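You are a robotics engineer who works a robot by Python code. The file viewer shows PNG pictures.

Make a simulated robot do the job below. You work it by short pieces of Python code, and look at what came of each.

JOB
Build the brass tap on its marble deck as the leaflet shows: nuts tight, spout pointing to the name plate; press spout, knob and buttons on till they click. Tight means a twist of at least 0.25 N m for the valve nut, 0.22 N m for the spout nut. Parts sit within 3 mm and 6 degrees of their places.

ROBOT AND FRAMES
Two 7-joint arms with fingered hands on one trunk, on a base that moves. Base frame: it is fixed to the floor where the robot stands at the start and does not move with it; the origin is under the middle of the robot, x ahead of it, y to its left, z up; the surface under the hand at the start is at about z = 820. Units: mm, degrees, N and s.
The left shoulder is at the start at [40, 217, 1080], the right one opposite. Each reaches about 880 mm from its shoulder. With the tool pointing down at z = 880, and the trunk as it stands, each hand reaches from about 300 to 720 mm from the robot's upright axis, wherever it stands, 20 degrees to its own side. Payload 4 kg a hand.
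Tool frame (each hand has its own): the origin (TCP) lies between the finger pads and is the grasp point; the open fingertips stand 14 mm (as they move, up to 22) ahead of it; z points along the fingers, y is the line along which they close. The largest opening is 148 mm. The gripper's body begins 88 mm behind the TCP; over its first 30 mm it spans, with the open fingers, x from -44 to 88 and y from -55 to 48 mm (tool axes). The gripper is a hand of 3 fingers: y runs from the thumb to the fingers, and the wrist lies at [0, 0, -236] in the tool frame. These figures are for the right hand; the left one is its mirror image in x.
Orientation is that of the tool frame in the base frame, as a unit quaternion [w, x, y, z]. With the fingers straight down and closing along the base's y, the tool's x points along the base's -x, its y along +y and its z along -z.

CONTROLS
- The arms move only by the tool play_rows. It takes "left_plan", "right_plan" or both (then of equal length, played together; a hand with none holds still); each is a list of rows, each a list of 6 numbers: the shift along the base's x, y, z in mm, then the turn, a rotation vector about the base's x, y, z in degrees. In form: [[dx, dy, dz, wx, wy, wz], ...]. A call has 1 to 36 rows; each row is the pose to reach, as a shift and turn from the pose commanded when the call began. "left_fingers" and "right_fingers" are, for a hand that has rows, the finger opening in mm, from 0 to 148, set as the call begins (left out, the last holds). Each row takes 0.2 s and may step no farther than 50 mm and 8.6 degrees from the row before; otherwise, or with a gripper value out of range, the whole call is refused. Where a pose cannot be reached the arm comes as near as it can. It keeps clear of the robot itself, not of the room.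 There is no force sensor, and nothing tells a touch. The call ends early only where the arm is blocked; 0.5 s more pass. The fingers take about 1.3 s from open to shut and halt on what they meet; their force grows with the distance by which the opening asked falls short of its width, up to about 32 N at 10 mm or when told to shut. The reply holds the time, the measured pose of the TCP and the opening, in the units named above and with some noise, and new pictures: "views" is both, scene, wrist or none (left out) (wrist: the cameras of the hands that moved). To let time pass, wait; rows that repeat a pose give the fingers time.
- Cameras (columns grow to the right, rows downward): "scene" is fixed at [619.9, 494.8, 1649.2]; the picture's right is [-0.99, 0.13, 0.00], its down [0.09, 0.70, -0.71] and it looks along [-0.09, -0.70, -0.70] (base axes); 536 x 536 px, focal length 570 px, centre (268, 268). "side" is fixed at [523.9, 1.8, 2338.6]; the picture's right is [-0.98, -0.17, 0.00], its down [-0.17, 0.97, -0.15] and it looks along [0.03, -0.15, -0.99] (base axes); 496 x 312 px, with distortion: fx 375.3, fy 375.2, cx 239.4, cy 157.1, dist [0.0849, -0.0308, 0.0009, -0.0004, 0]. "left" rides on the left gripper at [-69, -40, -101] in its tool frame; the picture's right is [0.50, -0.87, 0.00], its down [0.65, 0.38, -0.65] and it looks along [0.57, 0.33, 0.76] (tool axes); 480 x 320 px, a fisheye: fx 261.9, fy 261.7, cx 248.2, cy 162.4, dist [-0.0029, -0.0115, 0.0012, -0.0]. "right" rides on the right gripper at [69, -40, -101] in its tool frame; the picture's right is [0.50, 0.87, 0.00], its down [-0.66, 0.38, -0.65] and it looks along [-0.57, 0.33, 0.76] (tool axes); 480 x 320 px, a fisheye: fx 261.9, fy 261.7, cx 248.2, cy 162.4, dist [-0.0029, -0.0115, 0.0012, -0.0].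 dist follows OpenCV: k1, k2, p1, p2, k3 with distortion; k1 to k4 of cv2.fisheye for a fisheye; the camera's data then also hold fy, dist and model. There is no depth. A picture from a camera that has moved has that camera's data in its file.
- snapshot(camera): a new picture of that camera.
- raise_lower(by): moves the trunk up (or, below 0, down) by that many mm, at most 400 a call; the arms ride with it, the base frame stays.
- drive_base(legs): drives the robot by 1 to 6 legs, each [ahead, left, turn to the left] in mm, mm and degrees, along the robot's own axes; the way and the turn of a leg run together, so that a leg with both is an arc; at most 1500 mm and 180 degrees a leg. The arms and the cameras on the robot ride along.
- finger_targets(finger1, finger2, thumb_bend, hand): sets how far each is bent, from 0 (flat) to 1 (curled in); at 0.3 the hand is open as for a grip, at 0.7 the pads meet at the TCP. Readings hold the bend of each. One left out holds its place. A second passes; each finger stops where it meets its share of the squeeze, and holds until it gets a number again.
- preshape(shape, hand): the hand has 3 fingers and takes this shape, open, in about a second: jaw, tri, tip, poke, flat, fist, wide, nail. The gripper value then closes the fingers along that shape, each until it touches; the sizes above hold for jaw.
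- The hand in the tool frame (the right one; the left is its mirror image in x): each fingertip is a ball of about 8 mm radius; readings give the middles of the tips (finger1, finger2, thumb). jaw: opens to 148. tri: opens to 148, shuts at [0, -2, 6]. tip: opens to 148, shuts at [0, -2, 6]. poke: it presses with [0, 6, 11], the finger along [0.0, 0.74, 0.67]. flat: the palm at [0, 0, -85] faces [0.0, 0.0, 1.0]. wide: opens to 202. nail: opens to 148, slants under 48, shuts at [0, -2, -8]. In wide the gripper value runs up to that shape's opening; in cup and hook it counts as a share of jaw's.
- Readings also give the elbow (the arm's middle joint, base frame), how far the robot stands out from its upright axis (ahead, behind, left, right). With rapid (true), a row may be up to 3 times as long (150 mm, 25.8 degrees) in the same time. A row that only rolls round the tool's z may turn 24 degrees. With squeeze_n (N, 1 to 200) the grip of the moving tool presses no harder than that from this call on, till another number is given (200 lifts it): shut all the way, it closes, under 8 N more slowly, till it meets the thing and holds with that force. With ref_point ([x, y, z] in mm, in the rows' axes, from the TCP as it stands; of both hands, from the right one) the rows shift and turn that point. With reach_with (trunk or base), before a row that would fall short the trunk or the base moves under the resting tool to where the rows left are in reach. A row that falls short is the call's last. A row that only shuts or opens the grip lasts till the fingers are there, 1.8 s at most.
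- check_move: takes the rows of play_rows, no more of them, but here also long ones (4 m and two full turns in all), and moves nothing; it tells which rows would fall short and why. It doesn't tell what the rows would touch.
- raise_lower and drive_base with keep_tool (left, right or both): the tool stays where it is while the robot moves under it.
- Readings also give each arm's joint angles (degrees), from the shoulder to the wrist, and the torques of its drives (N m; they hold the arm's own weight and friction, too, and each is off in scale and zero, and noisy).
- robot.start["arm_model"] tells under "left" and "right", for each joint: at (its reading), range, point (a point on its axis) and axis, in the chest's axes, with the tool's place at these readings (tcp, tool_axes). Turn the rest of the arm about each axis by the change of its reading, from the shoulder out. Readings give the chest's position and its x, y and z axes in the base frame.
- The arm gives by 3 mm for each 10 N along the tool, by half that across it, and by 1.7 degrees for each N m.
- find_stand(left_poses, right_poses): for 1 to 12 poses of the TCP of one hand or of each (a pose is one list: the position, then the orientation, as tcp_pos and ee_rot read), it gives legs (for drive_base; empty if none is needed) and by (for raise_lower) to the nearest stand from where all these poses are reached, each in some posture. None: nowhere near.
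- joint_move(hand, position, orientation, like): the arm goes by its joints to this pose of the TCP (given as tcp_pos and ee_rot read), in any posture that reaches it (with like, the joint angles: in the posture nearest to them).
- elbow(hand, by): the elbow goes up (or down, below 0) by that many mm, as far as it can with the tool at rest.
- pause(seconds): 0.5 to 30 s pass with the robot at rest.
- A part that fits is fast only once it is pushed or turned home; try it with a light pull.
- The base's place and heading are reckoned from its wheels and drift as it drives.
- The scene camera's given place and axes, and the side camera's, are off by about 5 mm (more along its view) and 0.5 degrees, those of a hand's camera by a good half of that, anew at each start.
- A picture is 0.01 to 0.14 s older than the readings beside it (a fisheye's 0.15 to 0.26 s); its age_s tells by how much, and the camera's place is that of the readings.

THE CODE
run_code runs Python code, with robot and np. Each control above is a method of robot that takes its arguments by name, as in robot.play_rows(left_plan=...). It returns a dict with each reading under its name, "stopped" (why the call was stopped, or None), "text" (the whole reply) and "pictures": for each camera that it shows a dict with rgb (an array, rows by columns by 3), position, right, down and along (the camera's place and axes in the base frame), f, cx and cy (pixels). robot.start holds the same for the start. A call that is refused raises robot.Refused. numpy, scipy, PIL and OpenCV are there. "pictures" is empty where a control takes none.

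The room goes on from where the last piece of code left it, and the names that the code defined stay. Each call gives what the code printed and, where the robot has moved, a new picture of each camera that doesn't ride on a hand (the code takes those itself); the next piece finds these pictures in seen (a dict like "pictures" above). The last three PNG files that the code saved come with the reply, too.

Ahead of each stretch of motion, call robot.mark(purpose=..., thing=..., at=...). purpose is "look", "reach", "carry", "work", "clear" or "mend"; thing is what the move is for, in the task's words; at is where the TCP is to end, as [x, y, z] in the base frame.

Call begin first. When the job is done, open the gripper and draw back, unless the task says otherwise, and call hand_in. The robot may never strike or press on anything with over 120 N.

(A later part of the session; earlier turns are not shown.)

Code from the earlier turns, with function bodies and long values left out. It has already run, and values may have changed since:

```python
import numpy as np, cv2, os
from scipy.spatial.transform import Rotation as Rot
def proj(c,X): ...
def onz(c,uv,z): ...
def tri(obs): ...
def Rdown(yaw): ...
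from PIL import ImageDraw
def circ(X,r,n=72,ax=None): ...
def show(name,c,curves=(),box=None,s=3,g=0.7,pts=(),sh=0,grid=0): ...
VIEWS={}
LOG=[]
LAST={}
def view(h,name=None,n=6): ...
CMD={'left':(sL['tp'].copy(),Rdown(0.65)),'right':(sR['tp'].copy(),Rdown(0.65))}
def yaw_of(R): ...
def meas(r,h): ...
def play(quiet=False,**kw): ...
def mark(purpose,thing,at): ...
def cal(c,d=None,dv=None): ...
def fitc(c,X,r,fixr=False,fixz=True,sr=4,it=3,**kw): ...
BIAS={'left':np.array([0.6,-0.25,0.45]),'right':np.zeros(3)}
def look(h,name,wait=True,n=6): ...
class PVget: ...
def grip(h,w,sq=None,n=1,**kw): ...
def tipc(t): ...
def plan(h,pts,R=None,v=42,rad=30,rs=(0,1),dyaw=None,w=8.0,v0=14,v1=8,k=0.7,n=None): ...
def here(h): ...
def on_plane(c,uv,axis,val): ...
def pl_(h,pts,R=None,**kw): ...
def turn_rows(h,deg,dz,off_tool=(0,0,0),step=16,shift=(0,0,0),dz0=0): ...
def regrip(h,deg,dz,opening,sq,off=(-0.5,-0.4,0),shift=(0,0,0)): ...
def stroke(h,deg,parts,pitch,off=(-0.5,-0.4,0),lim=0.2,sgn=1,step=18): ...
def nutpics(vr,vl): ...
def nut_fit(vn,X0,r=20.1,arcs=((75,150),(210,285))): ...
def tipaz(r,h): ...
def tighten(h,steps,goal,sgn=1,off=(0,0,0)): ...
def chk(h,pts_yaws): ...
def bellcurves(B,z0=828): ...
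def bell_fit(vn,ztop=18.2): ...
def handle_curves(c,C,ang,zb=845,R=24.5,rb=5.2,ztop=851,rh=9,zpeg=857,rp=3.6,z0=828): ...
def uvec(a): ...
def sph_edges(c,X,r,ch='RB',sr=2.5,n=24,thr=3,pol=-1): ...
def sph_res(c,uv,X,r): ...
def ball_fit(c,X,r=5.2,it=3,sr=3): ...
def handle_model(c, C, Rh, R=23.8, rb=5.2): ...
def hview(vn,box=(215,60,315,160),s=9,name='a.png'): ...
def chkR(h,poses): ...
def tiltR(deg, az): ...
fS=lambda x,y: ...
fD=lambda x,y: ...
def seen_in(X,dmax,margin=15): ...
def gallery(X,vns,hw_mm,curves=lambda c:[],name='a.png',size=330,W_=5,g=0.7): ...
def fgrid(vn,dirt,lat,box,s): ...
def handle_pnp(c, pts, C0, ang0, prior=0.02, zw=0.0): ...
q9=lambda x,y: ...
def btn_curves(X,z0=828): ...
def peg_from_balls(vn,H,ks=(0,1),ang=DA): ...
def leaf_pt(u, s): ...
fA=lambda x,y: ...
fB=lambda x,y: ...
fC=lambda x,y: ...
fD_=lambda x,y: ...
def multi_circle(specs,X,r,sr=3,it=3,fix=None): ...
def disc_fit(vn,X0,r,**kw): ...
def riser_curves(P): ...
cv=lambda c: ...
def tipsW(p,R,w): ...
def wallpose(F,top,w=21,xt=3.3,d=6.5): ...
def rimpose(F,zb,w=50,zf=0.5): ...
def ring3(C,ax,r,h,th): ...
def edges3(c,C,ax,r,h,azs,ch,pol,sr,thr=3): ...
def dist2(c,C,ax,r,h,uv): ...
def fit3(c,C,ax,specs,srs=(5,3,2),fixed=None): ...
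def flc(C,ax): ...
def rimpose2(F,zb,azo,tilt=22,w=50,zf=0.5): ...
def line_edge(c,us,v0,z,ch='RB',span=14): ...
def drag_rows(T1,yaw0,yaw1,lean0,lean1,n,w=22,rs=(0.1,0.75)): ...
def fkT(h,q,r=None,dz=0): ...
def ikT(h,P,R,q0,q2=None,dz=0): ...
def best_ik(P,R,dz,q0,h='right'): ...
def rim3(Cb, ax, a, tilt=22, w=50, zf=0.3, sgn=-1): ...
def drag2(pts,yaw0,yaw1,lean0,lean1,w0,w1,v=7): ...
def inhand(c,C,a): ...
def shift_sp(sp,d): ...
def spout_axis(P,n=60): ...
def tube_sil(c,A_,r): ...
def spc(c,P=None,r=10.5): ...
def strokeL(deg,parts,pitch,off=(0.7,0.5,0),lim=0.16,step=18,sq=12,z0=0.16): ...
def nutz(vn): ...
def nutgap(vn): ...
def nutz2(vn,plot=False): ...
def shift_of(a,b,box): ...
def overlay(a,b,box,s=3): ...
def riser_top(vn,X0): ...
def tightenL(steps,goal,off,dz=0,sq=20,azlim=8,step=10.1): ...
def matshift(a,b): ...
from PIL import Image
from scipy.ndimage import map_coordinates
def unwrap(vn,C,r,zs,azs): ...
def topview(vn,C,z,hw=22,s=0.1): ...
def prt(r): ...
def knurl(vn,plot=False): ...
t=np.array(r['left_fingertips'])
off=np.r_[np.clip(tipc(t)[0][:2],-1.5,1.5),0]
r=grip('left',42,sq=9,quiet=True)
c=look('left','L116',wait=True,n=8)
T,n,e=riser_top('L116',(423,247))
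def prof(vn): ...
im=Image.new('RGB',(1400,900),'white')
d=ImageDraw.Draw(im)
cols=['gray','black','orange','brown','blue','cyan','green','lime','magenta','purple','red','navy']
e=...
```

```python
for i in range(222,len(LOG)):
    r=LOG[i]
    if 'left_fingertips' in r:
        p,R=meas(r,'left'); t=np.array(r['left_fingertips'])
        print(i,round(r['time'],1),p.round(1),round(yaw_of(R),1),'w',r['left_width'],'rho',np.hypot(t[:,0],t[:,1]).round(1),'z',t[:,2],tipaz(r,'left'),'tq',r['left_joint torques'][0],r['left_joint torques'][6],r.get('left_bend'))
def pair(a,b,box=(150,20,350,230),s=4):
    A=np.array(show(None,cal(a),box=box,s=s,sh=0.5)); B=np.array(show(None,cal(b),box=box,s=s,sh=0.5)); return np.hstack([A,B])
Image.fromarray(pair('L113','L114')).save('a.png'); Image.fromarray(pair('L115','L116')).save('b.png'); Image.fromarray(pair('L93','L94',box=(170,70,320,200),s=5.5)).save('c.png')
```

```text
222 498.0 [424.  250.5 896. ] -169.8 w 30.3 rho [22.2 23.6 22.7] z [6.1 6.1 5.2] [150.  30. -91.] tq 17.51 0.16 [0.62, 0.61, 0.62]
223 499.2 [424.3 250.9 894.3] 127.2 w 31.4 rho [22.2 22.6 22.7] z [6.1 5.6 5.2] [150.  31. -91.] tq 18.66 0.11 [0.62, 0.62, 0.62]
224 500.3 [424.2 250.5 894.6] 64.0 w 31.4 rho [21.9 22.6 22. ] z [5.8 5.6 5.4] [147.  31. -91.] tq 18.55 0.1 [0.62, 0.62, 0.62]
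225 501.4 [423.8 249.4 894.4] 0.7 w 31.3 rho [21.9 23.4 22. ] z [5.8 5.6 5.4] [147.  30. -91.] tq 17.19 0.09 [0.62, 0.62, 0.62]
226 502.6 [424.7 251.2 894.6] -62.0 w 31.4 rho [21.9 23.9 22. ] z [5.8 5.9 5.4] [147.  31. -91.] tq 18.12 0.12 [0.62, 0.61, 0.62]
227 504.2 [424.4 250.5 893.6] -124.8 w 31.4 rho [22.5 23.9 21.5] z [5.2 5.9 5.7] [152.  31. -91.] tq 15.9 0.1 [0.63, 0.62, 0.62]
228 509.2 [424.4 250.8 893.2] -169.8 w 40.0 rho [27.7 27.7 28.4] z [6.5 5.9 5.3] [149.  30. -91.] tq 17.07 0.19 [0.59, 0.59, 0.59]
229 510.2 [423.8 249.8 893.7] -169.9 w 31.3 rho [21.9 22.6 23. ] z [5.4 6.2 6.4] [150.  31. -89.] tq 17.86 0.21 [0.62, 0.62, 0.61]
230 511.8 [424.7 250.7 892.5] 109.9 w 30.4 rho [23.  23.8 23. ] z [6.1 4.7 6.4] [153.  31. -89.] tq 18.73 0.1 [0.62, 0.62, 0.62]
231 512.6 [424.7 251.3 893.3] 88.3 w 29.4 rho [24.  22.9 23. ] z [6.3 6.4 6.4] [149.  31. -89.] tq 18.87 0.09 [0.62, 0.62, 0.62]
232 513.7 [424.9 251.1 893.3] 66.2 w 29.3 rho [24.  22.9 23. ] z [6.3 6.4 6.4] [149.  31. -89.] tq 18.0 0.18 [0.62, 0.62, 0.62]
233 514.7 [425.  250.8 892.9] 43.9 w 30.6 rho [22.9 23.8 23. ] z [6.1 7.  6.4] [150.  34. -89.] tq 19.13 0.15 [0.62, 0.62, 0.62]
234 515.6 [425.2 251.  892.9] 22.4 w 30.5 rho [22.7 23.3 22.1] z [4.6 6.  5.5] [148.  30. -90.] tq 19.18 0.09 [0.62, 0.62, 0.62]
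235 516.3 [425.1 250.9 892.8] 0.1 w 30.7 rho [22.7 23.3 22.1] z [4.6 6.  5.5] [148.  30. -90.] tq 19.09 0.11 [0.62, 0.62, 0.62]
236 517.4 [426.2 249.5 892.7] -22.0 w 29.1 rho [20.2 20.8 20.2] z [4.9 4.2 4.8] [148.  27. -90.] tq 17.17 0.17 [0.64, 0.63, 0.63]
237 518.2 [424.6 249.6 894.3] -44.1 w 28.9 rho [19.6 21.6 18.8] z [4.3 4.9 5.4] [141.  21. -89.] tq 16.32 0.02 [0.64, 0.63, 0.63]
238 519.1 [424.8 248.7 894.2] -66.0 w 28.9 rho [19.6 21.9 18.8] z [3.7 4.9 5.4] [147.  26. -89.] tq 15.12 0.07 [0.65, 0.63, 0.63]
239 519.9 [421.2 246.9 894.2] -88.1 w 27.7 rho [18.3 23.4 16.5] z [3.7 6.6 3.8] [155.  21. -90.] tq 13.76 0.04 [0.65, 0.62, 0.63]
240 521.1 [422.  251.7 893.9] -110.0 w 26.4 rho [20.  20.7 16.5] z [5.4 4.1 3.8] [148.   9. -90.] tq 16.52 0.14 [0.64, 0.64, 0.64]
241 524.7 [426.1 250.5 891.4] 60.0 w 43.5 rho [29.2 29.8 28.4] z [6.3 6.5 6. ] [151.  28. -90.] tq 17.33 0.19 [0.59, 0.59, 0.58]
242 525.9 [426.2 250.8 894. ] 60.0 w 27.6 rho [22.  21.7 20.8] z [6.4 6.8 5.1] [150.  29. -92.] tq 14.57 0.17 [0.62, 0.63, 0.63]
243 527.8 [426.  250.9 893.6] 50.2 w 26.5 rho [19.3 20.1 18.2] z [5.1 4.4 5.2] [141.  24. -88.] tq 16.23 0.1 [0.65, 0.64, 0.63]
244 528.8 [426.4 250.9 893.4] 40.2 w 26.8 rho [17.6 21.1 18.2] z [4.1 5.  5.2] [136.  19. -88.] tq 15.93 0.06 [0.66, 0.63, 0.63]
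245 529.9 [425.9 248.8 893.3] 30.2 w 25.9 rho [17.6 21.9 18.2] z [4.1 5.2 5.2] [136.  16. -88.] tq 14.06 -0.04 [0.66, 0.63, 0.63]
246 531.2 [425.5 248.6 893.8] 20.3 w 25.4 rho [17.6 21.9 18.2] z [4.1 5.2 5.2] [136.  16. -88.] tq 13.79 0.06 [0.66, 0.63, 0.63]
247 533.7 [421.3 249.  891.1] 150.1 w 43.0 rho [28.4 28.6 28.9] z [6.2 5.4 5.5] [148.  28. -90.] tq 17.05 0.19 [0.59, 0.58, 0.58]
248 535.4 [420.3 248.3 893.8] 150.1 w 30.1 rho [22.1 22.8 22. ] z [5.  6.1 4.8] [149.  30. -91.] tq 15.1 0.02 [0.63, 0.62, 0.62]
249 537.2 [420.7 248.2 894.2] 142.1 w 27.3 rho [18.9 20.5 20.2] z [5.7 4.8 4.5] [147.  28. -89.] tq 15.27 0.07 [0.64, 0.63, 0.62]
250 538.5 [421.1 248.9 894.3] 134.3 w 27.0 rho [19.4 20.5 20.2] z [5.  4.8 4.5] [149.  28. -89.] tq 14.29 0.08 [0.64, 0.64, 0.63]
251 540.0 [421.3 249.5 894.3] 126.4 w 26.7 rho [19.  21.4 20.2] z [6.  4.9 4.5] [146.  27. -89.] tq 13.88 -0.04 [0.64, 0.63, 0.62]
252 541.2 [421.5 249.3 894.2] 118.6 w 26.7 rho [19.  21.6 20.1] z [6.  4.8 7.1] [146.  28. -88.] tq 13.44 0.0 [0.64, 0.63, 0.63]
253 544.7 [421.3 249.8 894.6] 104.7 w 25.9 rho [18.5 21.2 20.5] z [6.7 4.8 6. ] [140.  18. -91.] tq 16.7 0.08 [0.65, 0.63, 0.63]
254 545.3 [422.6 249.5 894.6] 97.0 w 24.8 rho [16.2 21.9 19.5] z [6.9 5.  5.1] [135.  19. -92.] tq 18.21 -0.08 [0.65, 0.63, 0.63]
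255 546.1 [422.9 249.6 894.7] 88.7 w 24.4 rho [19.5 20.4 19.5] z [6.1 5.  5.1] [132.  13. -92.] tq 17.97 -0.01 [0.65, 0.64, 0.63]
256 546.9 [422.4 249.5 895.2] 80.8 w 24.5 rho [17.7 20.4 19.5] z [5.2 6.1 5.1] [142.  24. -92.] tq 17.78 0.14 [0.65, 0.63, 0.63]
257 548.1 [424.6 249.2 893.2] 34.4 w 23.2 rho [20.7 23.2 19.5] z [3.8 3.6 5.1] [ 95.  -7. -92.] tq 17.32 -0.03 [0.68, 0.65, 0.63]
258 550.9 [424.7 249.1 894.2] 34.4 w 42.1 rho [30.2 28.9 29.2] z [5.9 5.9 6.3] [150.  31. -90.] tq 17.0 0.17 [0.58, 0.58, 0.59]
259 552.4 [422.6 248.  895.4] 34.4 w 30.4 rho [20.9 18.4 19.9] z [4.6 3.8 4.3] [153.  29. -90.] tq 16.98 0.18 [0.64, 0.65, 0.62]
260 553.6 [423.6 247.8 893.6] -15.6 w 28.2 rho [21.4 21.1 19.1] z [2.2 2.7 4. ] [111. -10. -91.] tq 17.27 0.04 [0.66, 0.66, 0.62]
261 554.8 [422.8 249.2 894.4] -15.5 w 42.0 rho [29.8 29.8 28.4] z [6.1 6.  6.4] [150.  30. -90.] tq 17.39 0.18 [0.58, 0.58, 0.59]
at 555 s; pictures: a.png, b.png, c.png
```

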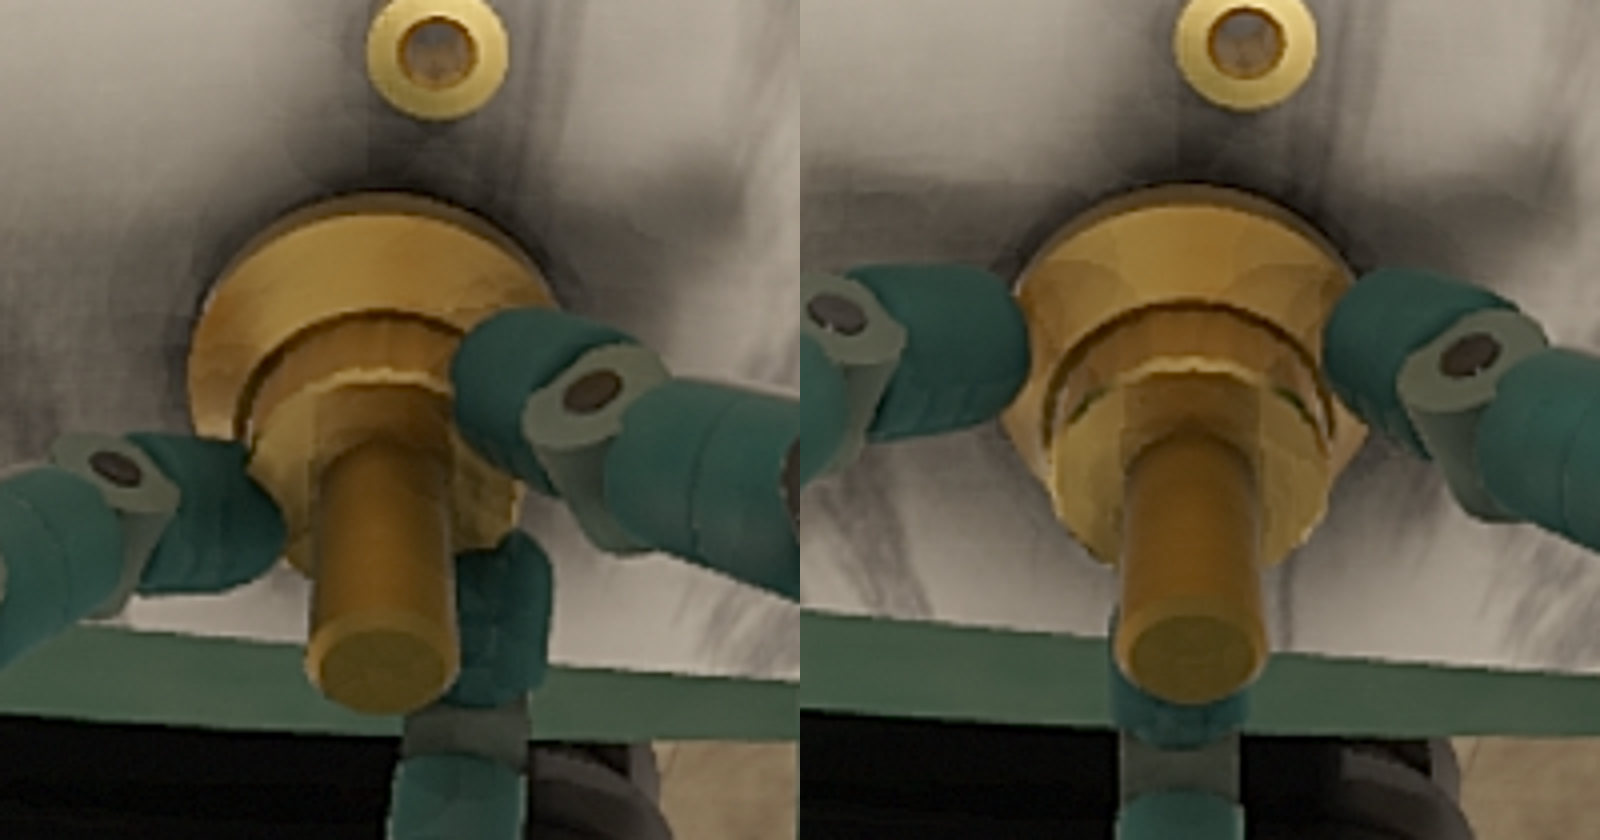

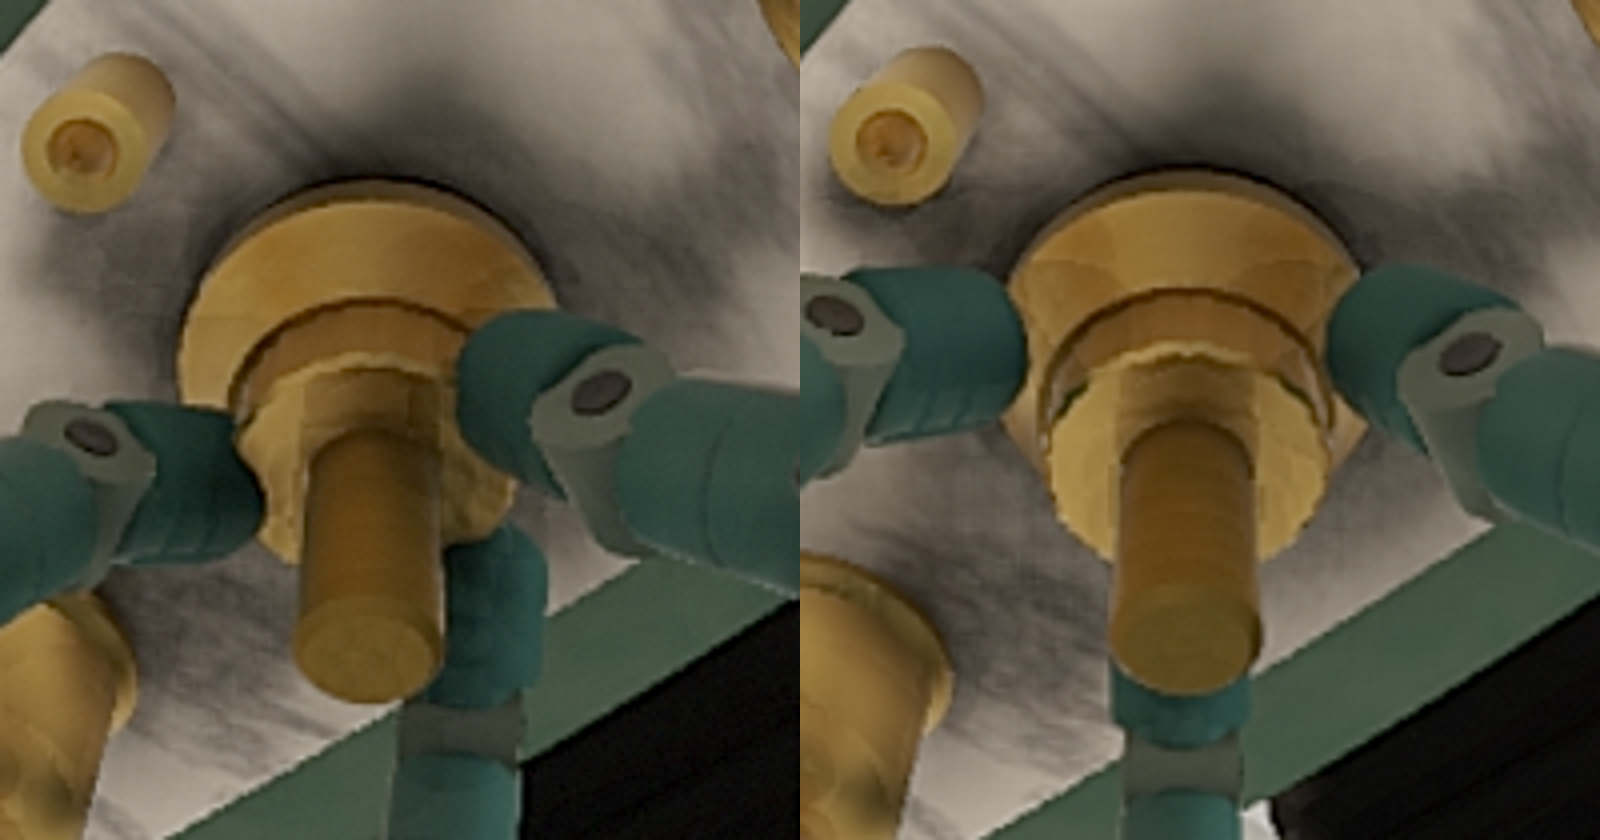

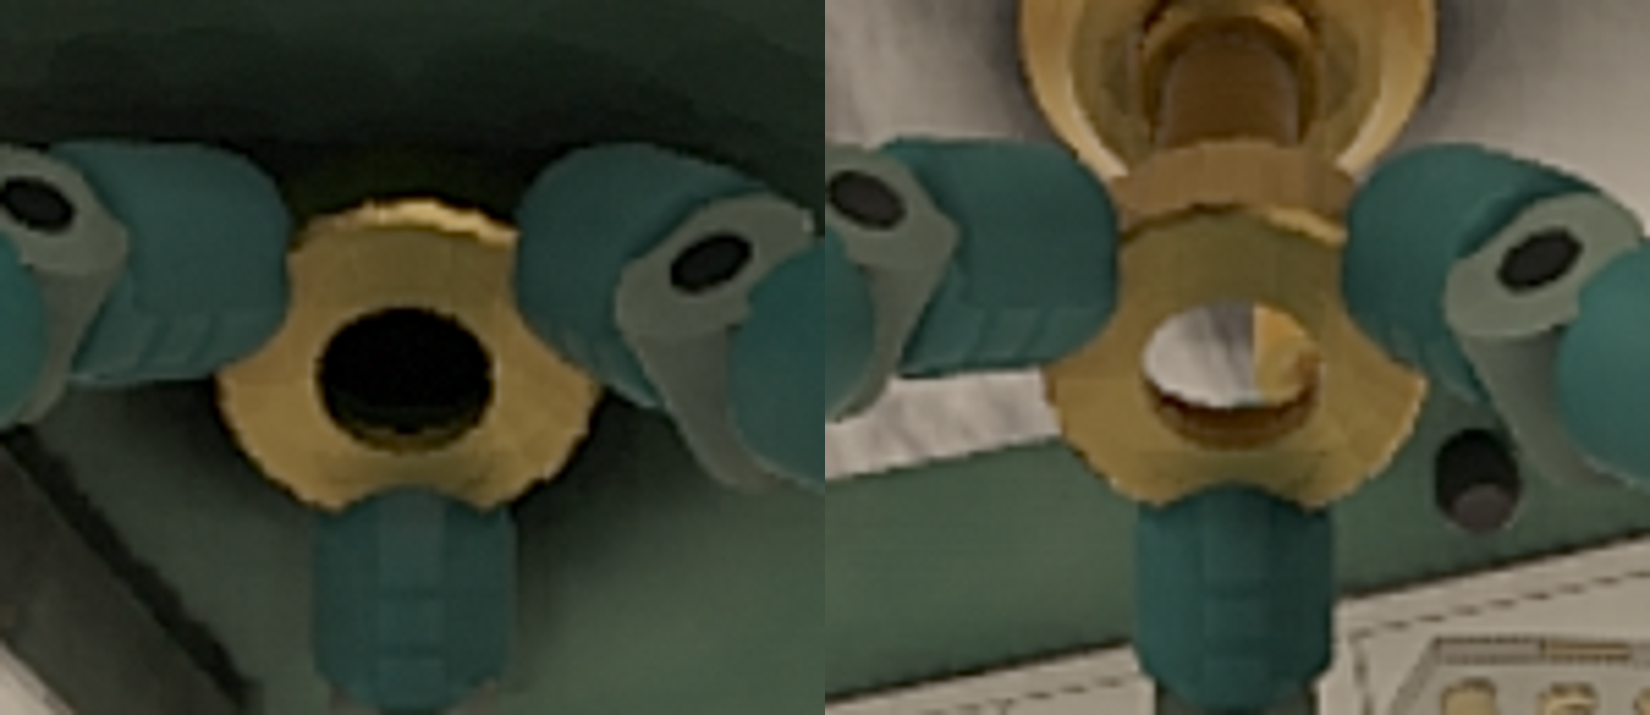

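```python
prev=None; cw=[];ccw=[]; lastdir=0
for i,r in enumerate(LOG):
    if 'left_joint angles' not in r: continue
    q=r['left_joint angles'][6]; p,R=meas(r,'left')
    if prev is not None and abs(q-prev)>1.5: lastdir=np.sign(q-prev)
    prev=q
    if R[2,2]<-0.998 and not (215<=i<=260) and (p[2]>945 or r['left_width']>41): (cw if lastdir<0 else ccw).append((i,q,r['left_joint torques'][6]))
for nm,a in [('cw',cw),('ccw',ccw)]:
    a=np.array(a); print(nm,len(a),a[:,2].mean().round(3),a[:,2].std().round(3))
    g={}
    for i,q,t in a: g.setdefault(round(q/3),[]).append(t)
    print([(k*3,len(v),round(float(np.mean(v)),2)) for k,v in g.items()])
```

```text
cw 82 0.165 0.024
[(33, 1, 0.21), (24, 71, 0.16), (54, 1, 0.11), (21, 1, 0.19), (93, 1, 0.13), (-78, 5, 0.18), (150, 1, 0.16), (-39, 1, 0.18)]
ccw 26 0.176 0.032
[(-57, 1, 0.2), (57, 2, 0.16), (63, 1, 0.15), (51, 2, 0.15), (54, 4, 0.2), (21, 1, 0.19), (93, 1, 0.11), (45, 3, 0.17), (-66, 1, 0.2), (-63, 2, 0.17), (-6, 1, 0.18), (-3, 3, 0.2), (117, 2, 0.17), (153, 1, 0.16), (144, 1, 0.19)]
at 555 s; pictures: none, as the robot has not moved
```

```python
cs=view('scene','S19',10); cd=view('side','D4',10)
X=np.array([676,513,833.])
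print(seen_in(X,420)[:14])
show('a.png',cal('S19'),box=(95,130,235,330),s=6,sh=0.7)
show('b.png',cal('D4'),box=(160,40,290,170),s=8,sh=0.7)
vns=[v for d,v,a in seen_in(X,420)][:10]
gallery(X,vns,60,name='c.png',size=360)
```

```text
[(172, 'L55', 48), (172, 'L56', 48), (173, 'L57', 48), (178, 'L58', 50), (178, 'L59', 50), (197, 'L54', 41), (284, 'L76', 66), (284, 'L77', 66), (294, 'L75', 61), (305, 'L93', 68), (306, 'L92', 68), (315, 'L91', 63), (390, 'R27', 67), (391, 'R26', 67)]
at 555 s; pictures: a.png, b.png, c.png
```

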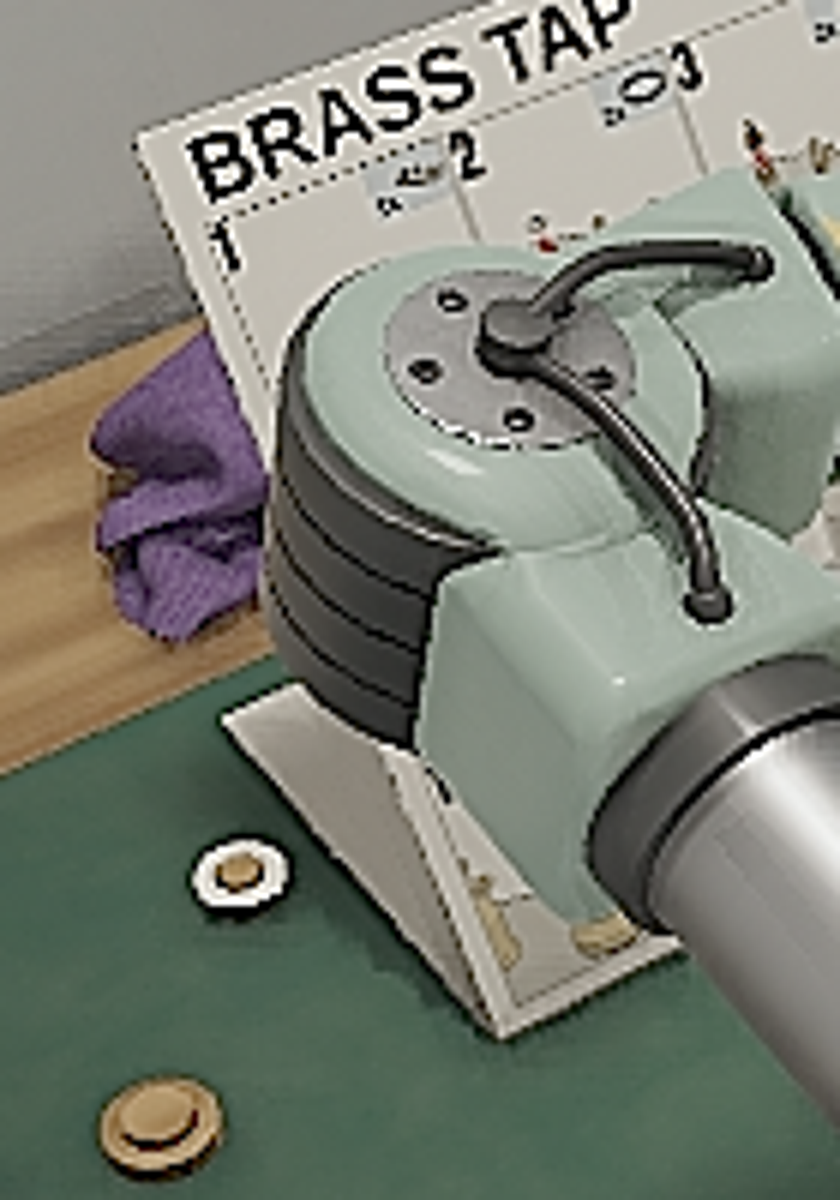

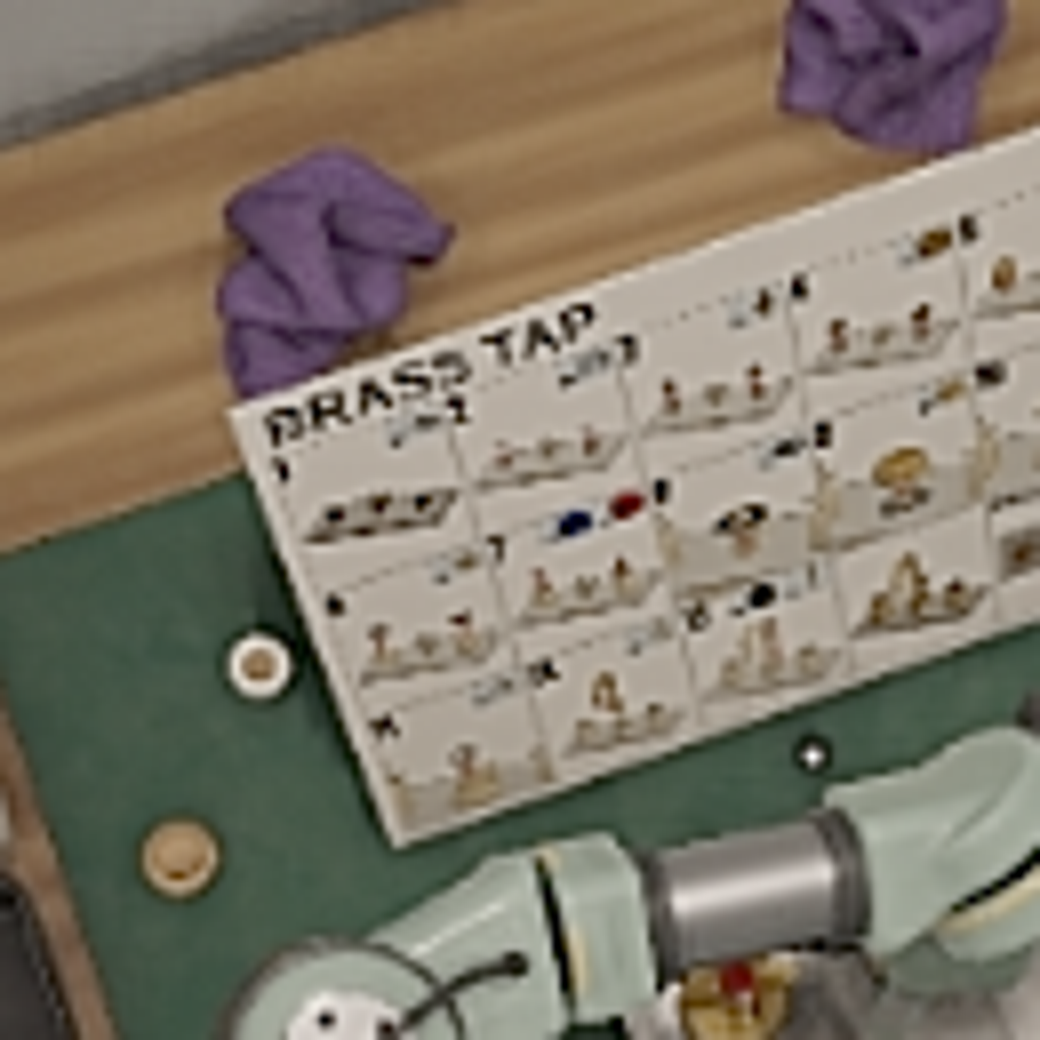

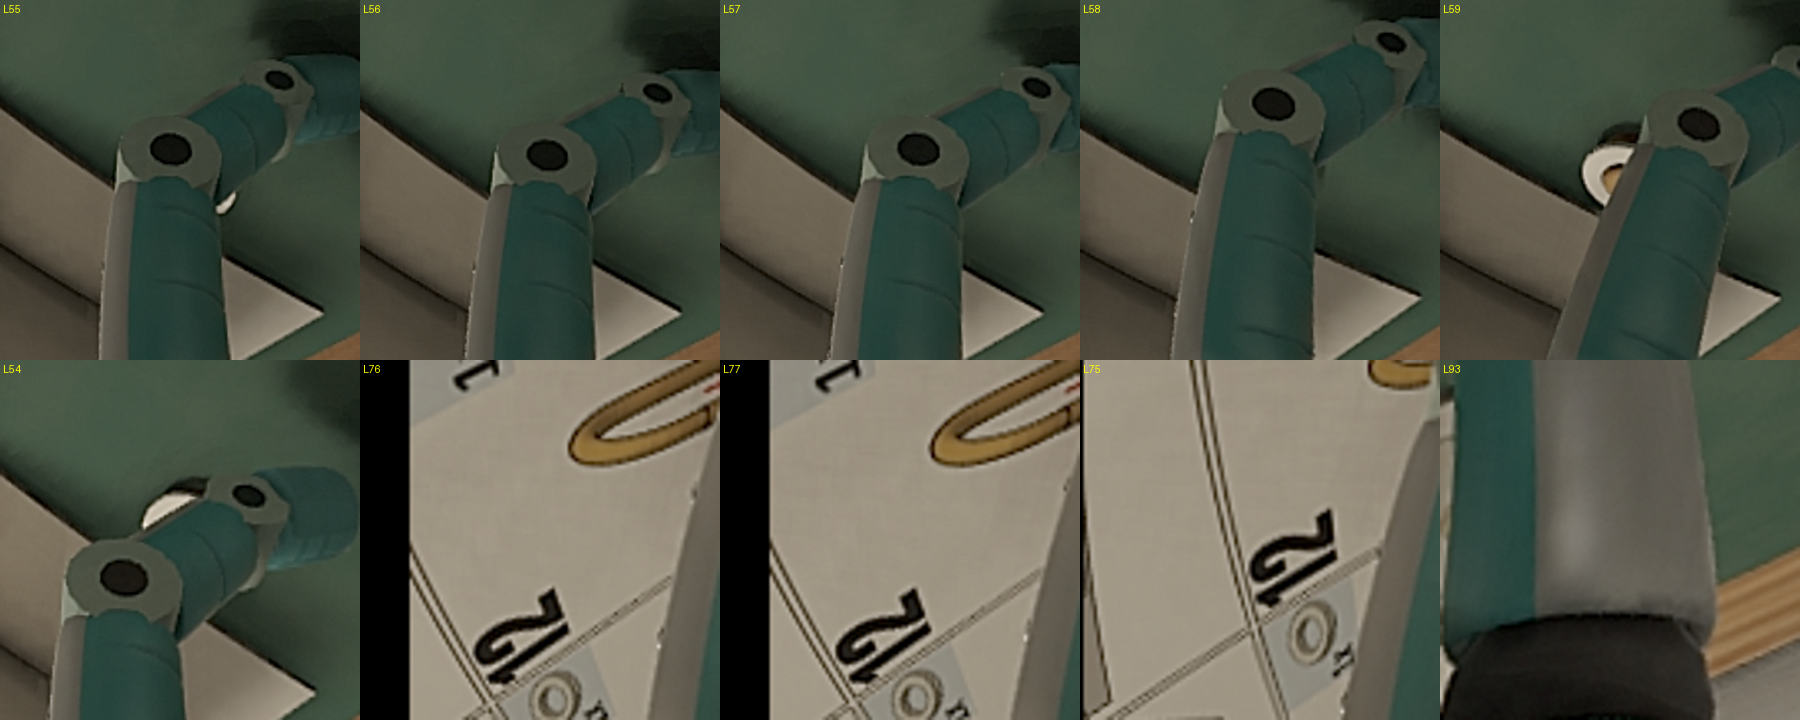

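```python
S=cal('S19'); D=cal('D4')
ps=lambda x,y:(95+x/6,130+y/6); pd=lambda x,y:(160+x/8,40+y/8)
for nm,a,b in [('washer',(242,876),(259,664)),('cup',(160,1113),(181,855)),('TL',(133,135),(228,409)),('BL',(503,1036),(399,849))]:
    try: print(nm,tri([(S,ps(*a)),(D,pd(*b))]))
    except Exception as e: print(nm,e)
print('base back-left',onz(S,ps(222,718),832),'front',onz(S,ps(503,1036),832))
print('washer',[onz(S,ps(242,876),z).round(1) for z in (835,840,845)],[onz(D,pd(259,664),z).round(1) for z in (835,845)])
for vn in ['L54','L55','L59']: print(vn,VIEWS[vn]['tp'].round(1),round(yaw_of(VIEWS[vn]['tR']),1),VIEWS[vn].get('w'))
```

```text
washer (array([680.219, 512.644, 831.511]), [array([ 1.29, -0.02]), array([-0.62, -0.1 ])])
cup (array([598.348, 582.093, 834.917]), [array([ 1.62, -0.06]), array([-0.73, -0.09])])
TL (array([ 719.173,  479.555, 1090.338]), [array([1.52, 0.05]), array([-0.75, -0.11])])
BL (array([565.369, 477.484, 830.319]), [array([ 1.88, -0.02]), array([-0.87, -0.17])])
base back-left [755.761 484.478 832.   ] front [566.073 481.029 832.   ]
washer [array([678.3, 515.9, 835. ]), array([673.4, 517.5, 840. ]), array([668.5, 519. , 845. ])] [array([678. , 510.3, 835. ]), array([675.2, 509.9, 845. ])]
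L54 [718.1 589.6 886.1] 171.8 51.6
L55 [717.6 590.  851.2] 171.8 48.1
L59 [713.9 594.7 848.3] 165.0 13.9
at 555 s; pictures: none, as the robot has not moved
```

```python
def handgrid(vn,h,name,box,s=6):
    c=cal(vn); p,R=meas(LAST['r'],h); im=show(None,c,box=box,s=s,sh=0.7); d=ImageDraw.Draw(im)
    dirn=p-c['position']; side_=np.cross(dirn,[0,0,1.]); side_/=np.linalg.norm(side_)
    for hh in range(80,300,20):
        for r_ in range(-60,61,10):
            u=(proj(c,p+side_*r_+[0,0,hh])-np.array(box[:2]))*s; k=2 if r_%30==0 else 1
            d.ellipse([u[0]-k,u[1]-k,u[0]+k,u[1]+k],fill='red' if r_ else 'yellow')
        d.text((u[0]+8,u[1]-5),str(hh),fill='yellow')
    im.save(name)
handgrid('S19','left','a.png',(270,125,385,300))
handgrid('S19','right','b.png',(350,0,470,125),s=8)
show('c.png',cal('L54'),s=2.5)
```

```text
at 555 s; pictures: a.png, b.png, c.png
```

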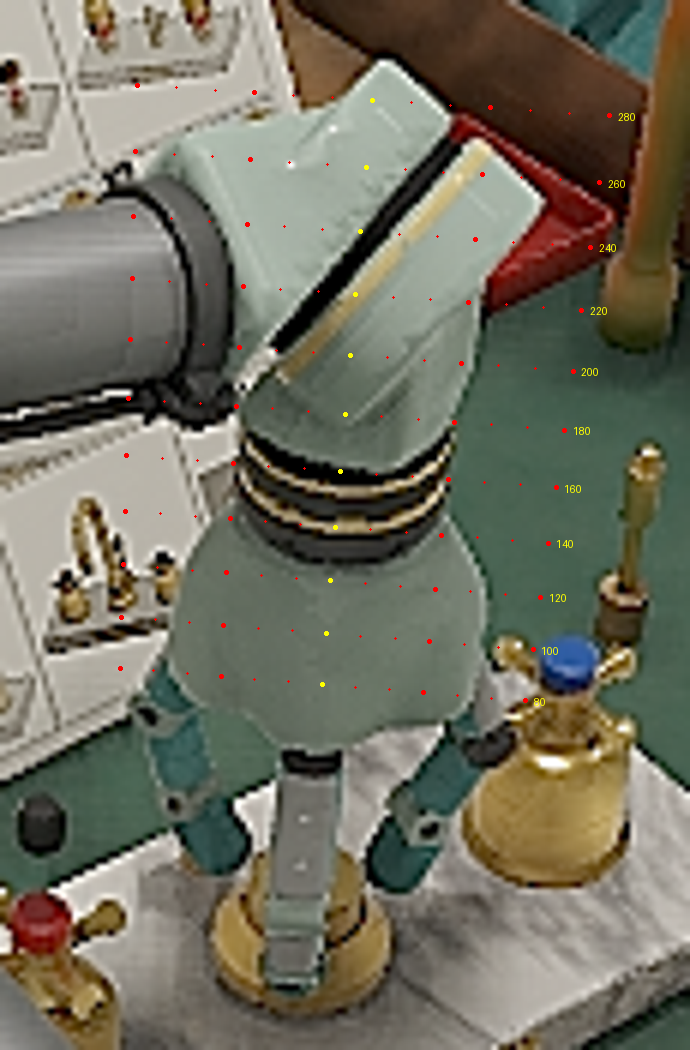

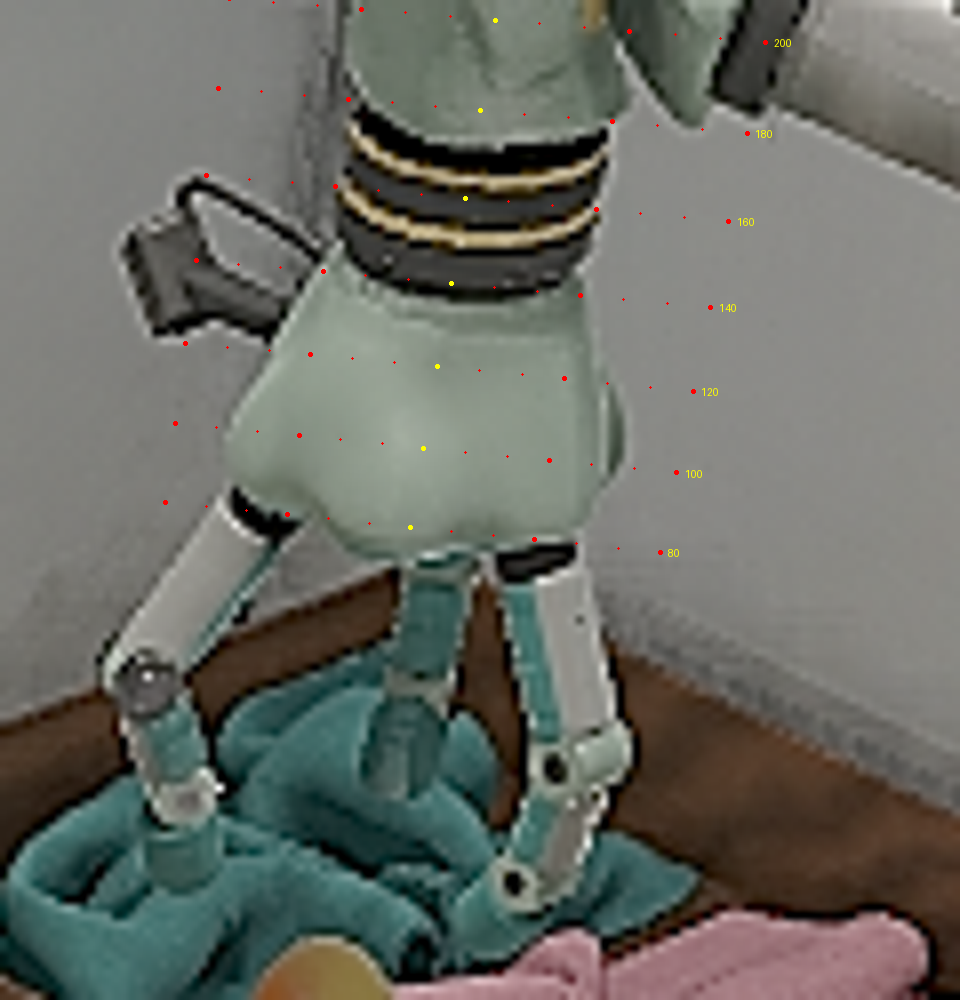

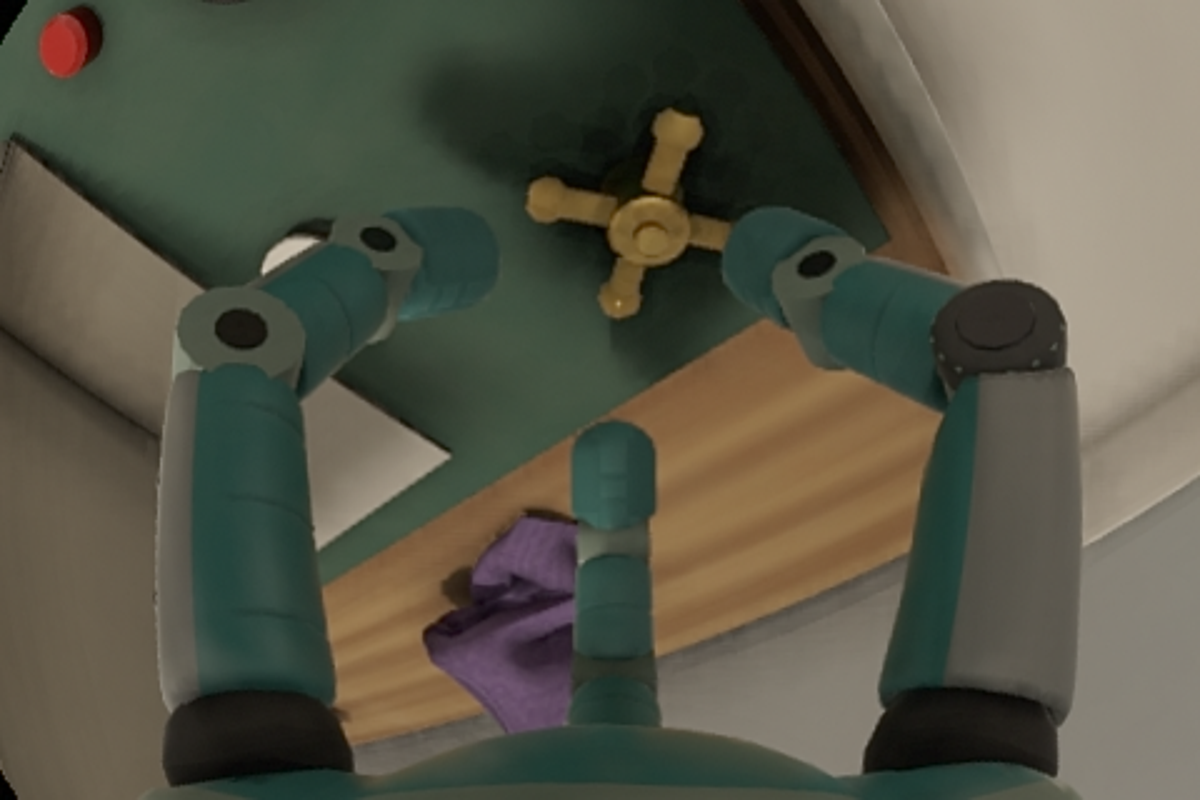

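```python
c=cal('L54')
for nm,uv in [('base back-left',(450/2.5,456/2.5)),('base front-left',(13/2.5,140/2.5)),('edge mid',(205/2.5,288/2.5))]: print(nm,onz(c,uv,832.5).round(1))
for z in (836,838,840,842):
    out=[]
    for vn in ['L54','L59']:
        X,r,uv,e=fitc(cal(vn),[679,517,z],15,ch='R',pol=-1,sr=5,thr=12,n=120,fixr=True); out.append((X.round(1),len(uv),round(e,2)))
    print(z,out)
gallery(np.array([679,517,838.]),['L54','L59','L55'],30,curves=lambda c:[circ([679,517,838.],15),circ([679,517,838.],8.5)],name='a.png',size=500)
matshift(VIEWS['S14']['rgb'],VIEWS['S19']['rgb'])
```

```text
base back-left [755.7 489.3 832.5]
base front-left [567.6 487.2 832.5]
edge mid [652.  489.  832.5]
836 [(array([676.2, 518.6, 836. ]), 35, 0.18), (array([677. , 516.4, 836. ]), 53, 0.3)]
838 [(array([676. , 520.1, 838. ]), 35, 0.16), (array([676.8, 518.7, 838. ]), 53, 0.23)]
840 [(array([657.8, 502. , 840. ]), 0, 9), (array([676.7, 521. , 840. ]), 53, 0.17)]
842 [(array([676.2, 516.2, 842. ]), 10, 0.34), (array([676.6, 523.4, 842. ]), 51, 0.14)]
cup [-6.89  7.15] 0.516 [-4.5 15.1]
leaflet TR [ 2.44 -0.14] 0.996 [-2.6 -4.4]
pin2 fail
at 555 s; pictures: a.png
```

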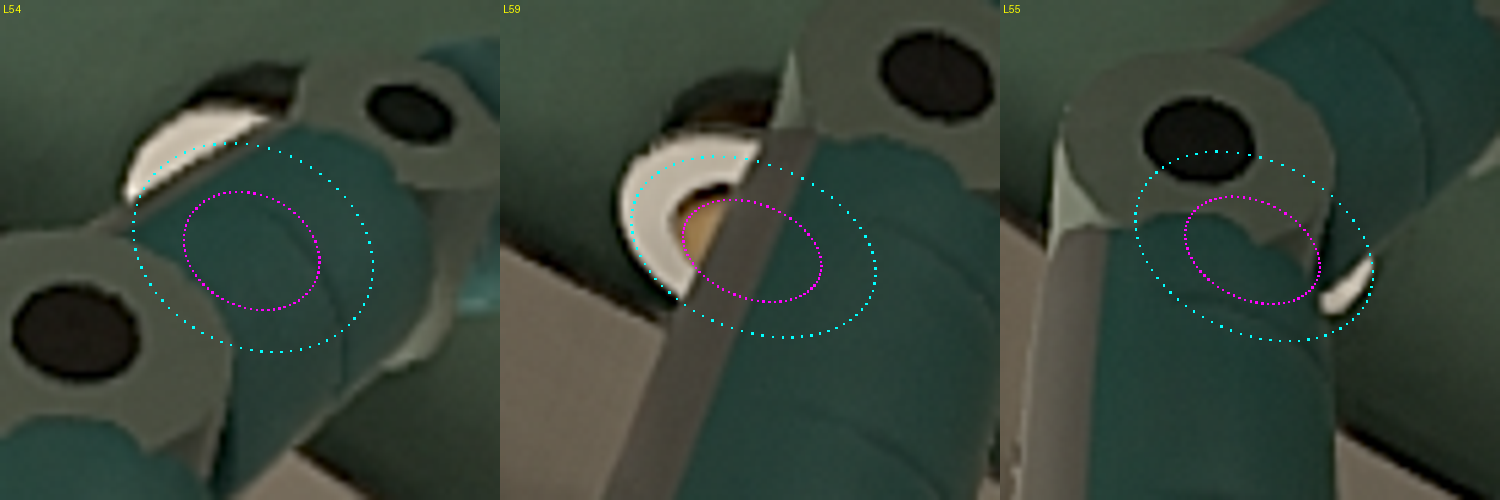

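```python
def hand_pts(p,R,w,h='left'):
    # spheres (centre, radius) that cover the hand
    rho=w/2+8; S=[]
    for a in (30,150,-90):
        e=np.array([np.cos(np.radians(a)),np.sin(np.radians(a)),0])
        ch=[e*rho+[0,0,6],e*(rho+17.5)+[0,0,-8],e*(rho*0.6+41)+[0,0,-40],e*33+[0,0,-95]]
        for k in range(3):
            for f in np.linspace(0,1,5): S.append((ch[k]*(1-f)+ch[k+1]*f,[8.5,10,12][k]))
    for z,r_ in [(-88,48),(-105,48),(-120,46),(-136,42),(-150,31),(-170,31),(-190,33),(-210,38),(-236,48)]:
        for a in range(0,360,20): S.append((np.array([(r_-3)*np.cos(np.radians(a)),(r_-3)*np.sin(np.radians(a)),z]),3))
    sx=-1 if h=='left' else 1
    for f in np.linspace(0.5,1.2,4): S.append((np.array([69*sx*f,-40*f,-110]),18))
    C=np.array([s[0] for s in S])@R.T+p; return C,np.array([s[1] for s in S])
def leaf_clear(p,R,w,h='left',ue=485.):
    C,r_=hand_pts(p,R,w,h); o=np.array([564.,0,830]); d=np.array([0.592,0,1]); L=260*np.linalg.norm(d); d=d/np.linalg.norm(d)
    s=np.clip((C-o)@d,0,L); Q=o+s[:,None]*d; Q[:,1]=np.clip(C[:,1],60,ue); dist=np.linalg.norm(C-Q,axis=1)-r_; i=dist.argmin(); return round(dist[i],1),(R.T@(C[i]-p)).round()
WW=np.array([674,517.5,841.])
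for t in (0,4,6,8):
    for az in (250,270):
        R=tiltR(t,az)@Rdown(120); print(t,az,leaf_clear(WW+[0,0,5],R,44),leaf_clear(WW+[0,0,15],R,30),leaf_clear(WW+[0,22,39],R,44),tipsW(WW+[0,0,5],R,30)[:,2].round(1))
BIAS['left']=np.array([1.0,-0.2,0.3])
R1=tiltR(6,260)@Rdown(120)
print(chkR('left',[((422.6,249.2,960),CMD['left'][1]),((520,480,960),Rdown(60)),((600,585,940),Rdown(100)),((674,542,880),R1),((674,517.5,846),R1)]))
```

```text
0 250 (np.float64(-2.6), array([  20.,   34., -136.])) (np.float64(-1.2), array([  21.,   37., -120.])) (np.float64(9.3), array([  33.,   28., -120.])) [840. 840. 840.]
0 270 (np.float64(-2.6), array([  20.,   34., -136.])) (np.float64(-1.2), array([  21.,   37., -120.])) (np.float64(9.3), array([  33.,   28., -120.])) [840. 840. 840.]
4 250 (np.float64(5.0), array([  20.,   34., -136.])) (np.float64(1.3), array([  22.,   37., -120.])) (np.float64(16.7), array([  34.,   29., -105.])) [841.5 839.7 838.8]
4 270 (np.float64(3.8), array([  22.,   37., -120.])) (np.float64(0.8), array([  22.,   37., -120.])) (np.float64(16.2), array([  34.,   29., -105.])) [841.6 839.2 839.2]
6 250 (np.float64(8.3), array([  21.,   37., -120.])) (np.float64(5.1), array([  21.,   37., -120.])) (np.float64(20.1), array([  34.,   29., -105.])) [842.3 839.6 838.2]
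6 270 (np.float64(6.6), array([  22.,   37., -120.])) (np.float64(5.0), array([  22.,   37., -120.])) (np.float64(19.5), array([  34.,   29., -105.])) [842.4 838.8 838.8]
8 250 (np.float64(11.8), array([  22.,   37., -120.])) (np.float64(9.2), array([  22.,   37., -120.])) (np.float64(23.6), array([  34.,   29., -105.])) [843.1 839.5 837.6]
8 270 (np.float64(10.2), array([  21.,   37., -120.])) (np.float64(7.6), array([  22.,   39., -105.])) (np.float64(23.0), array([  34.,   29., -105.])) [843.3 838.5 838.5]
every row is in reach
left fingertips at the last pose, as now bent (base frame): [[783.0, -299.0, 839.0], [758.0, -342.0, 843.0], [808.0, -343.0, 838.0]]
at 555 s; pictures: scene, side
```

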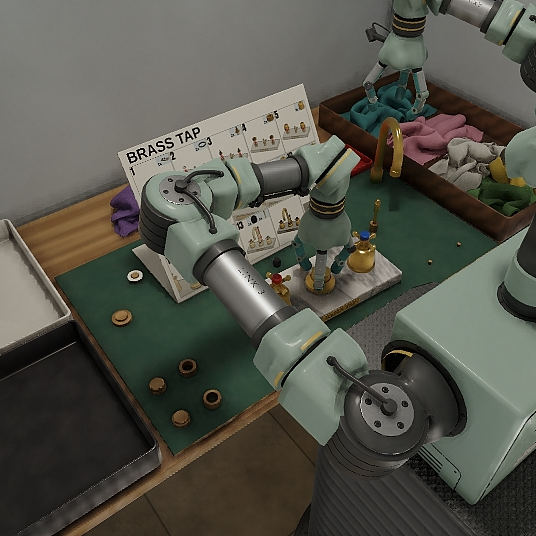

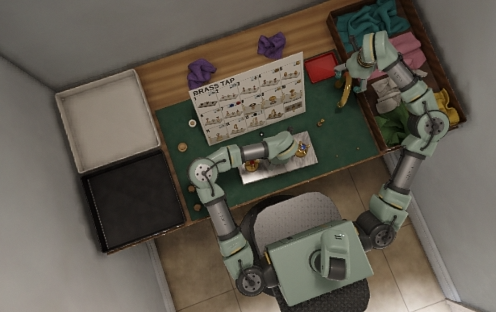

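```python
R1=tiltR(6,250)@Rdown(120)
h0=here('left'); pts=[(h0[0],h0[1],968),(520,480,962),(605,590,925),(674,545,882)]
pl=plan('left',np.array(pts)-BIAS['left'],R1,v=46,rad=28,rs=(0.11,0.93))
cl=[]
for s,rv in pl:
    p=CMD['left'][0]+BIAS['left']+s; R=Rot.from_rotvec(rv).as_matrix()@CMD['left'][1]; cl.append(leaf_clear(p,R,44)[0])
print(len(pl),np.array(cl)); print([ (CMD['left'][0]+s).round() for s,rv in pl[:8]])
assert min(cl)>15
mark('reach','white washer',(674,517.5,846))
r=play(left=pl,left_fingers=44,squeeze_n=1.5)
c=look('left','L117'); show('a.png',cal('L117'),s=2.5)
```

```text
22 [116.  130.3 141.4 136.1 129.8 116.3 103.8  92.9  83.6  75.9  70.2  62.6  45.8  33.   41.4  59.7  53.8  40.1  17.7  18.3  24.5  24.8]
[array([422., 249., 908.]), array([422., 249., 936.]), array([426., 261., 964.]), array([436., 285., 967.]), array([447., 309., 966.]), array([457., 332., 966.]), array([467., 356., 965.]), array([477., 380., 964.])]
t=560.9 left p=[674.9 544.7 882.4] err=[ 1.9 -0.5  0.7] yaw=119.7 rerr=[ 0.24 -0.01 -0.21] w=43.0 q=[97.5, 24.5, -102.5, 43.2, -107.1, 107.6, 12.5]
   tips=[[-25.2, 14.7, 6.3], [25.9, 15.1, 5.3], [0.5, -30.8, 6.0]] tq=[22.78, 0.0, 5.9, -1.06, -0.02, 0.11, 0.22]
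L117 tcp [674.38 544.61 882.65] err [ 1.38 -0.59  0.95] rerr [ 0.14 -0.   -0.15] read-cam [ 0.78 -0.65 -0.24] w 43.0
at 561 s; pictures: scene, side, a.png
```

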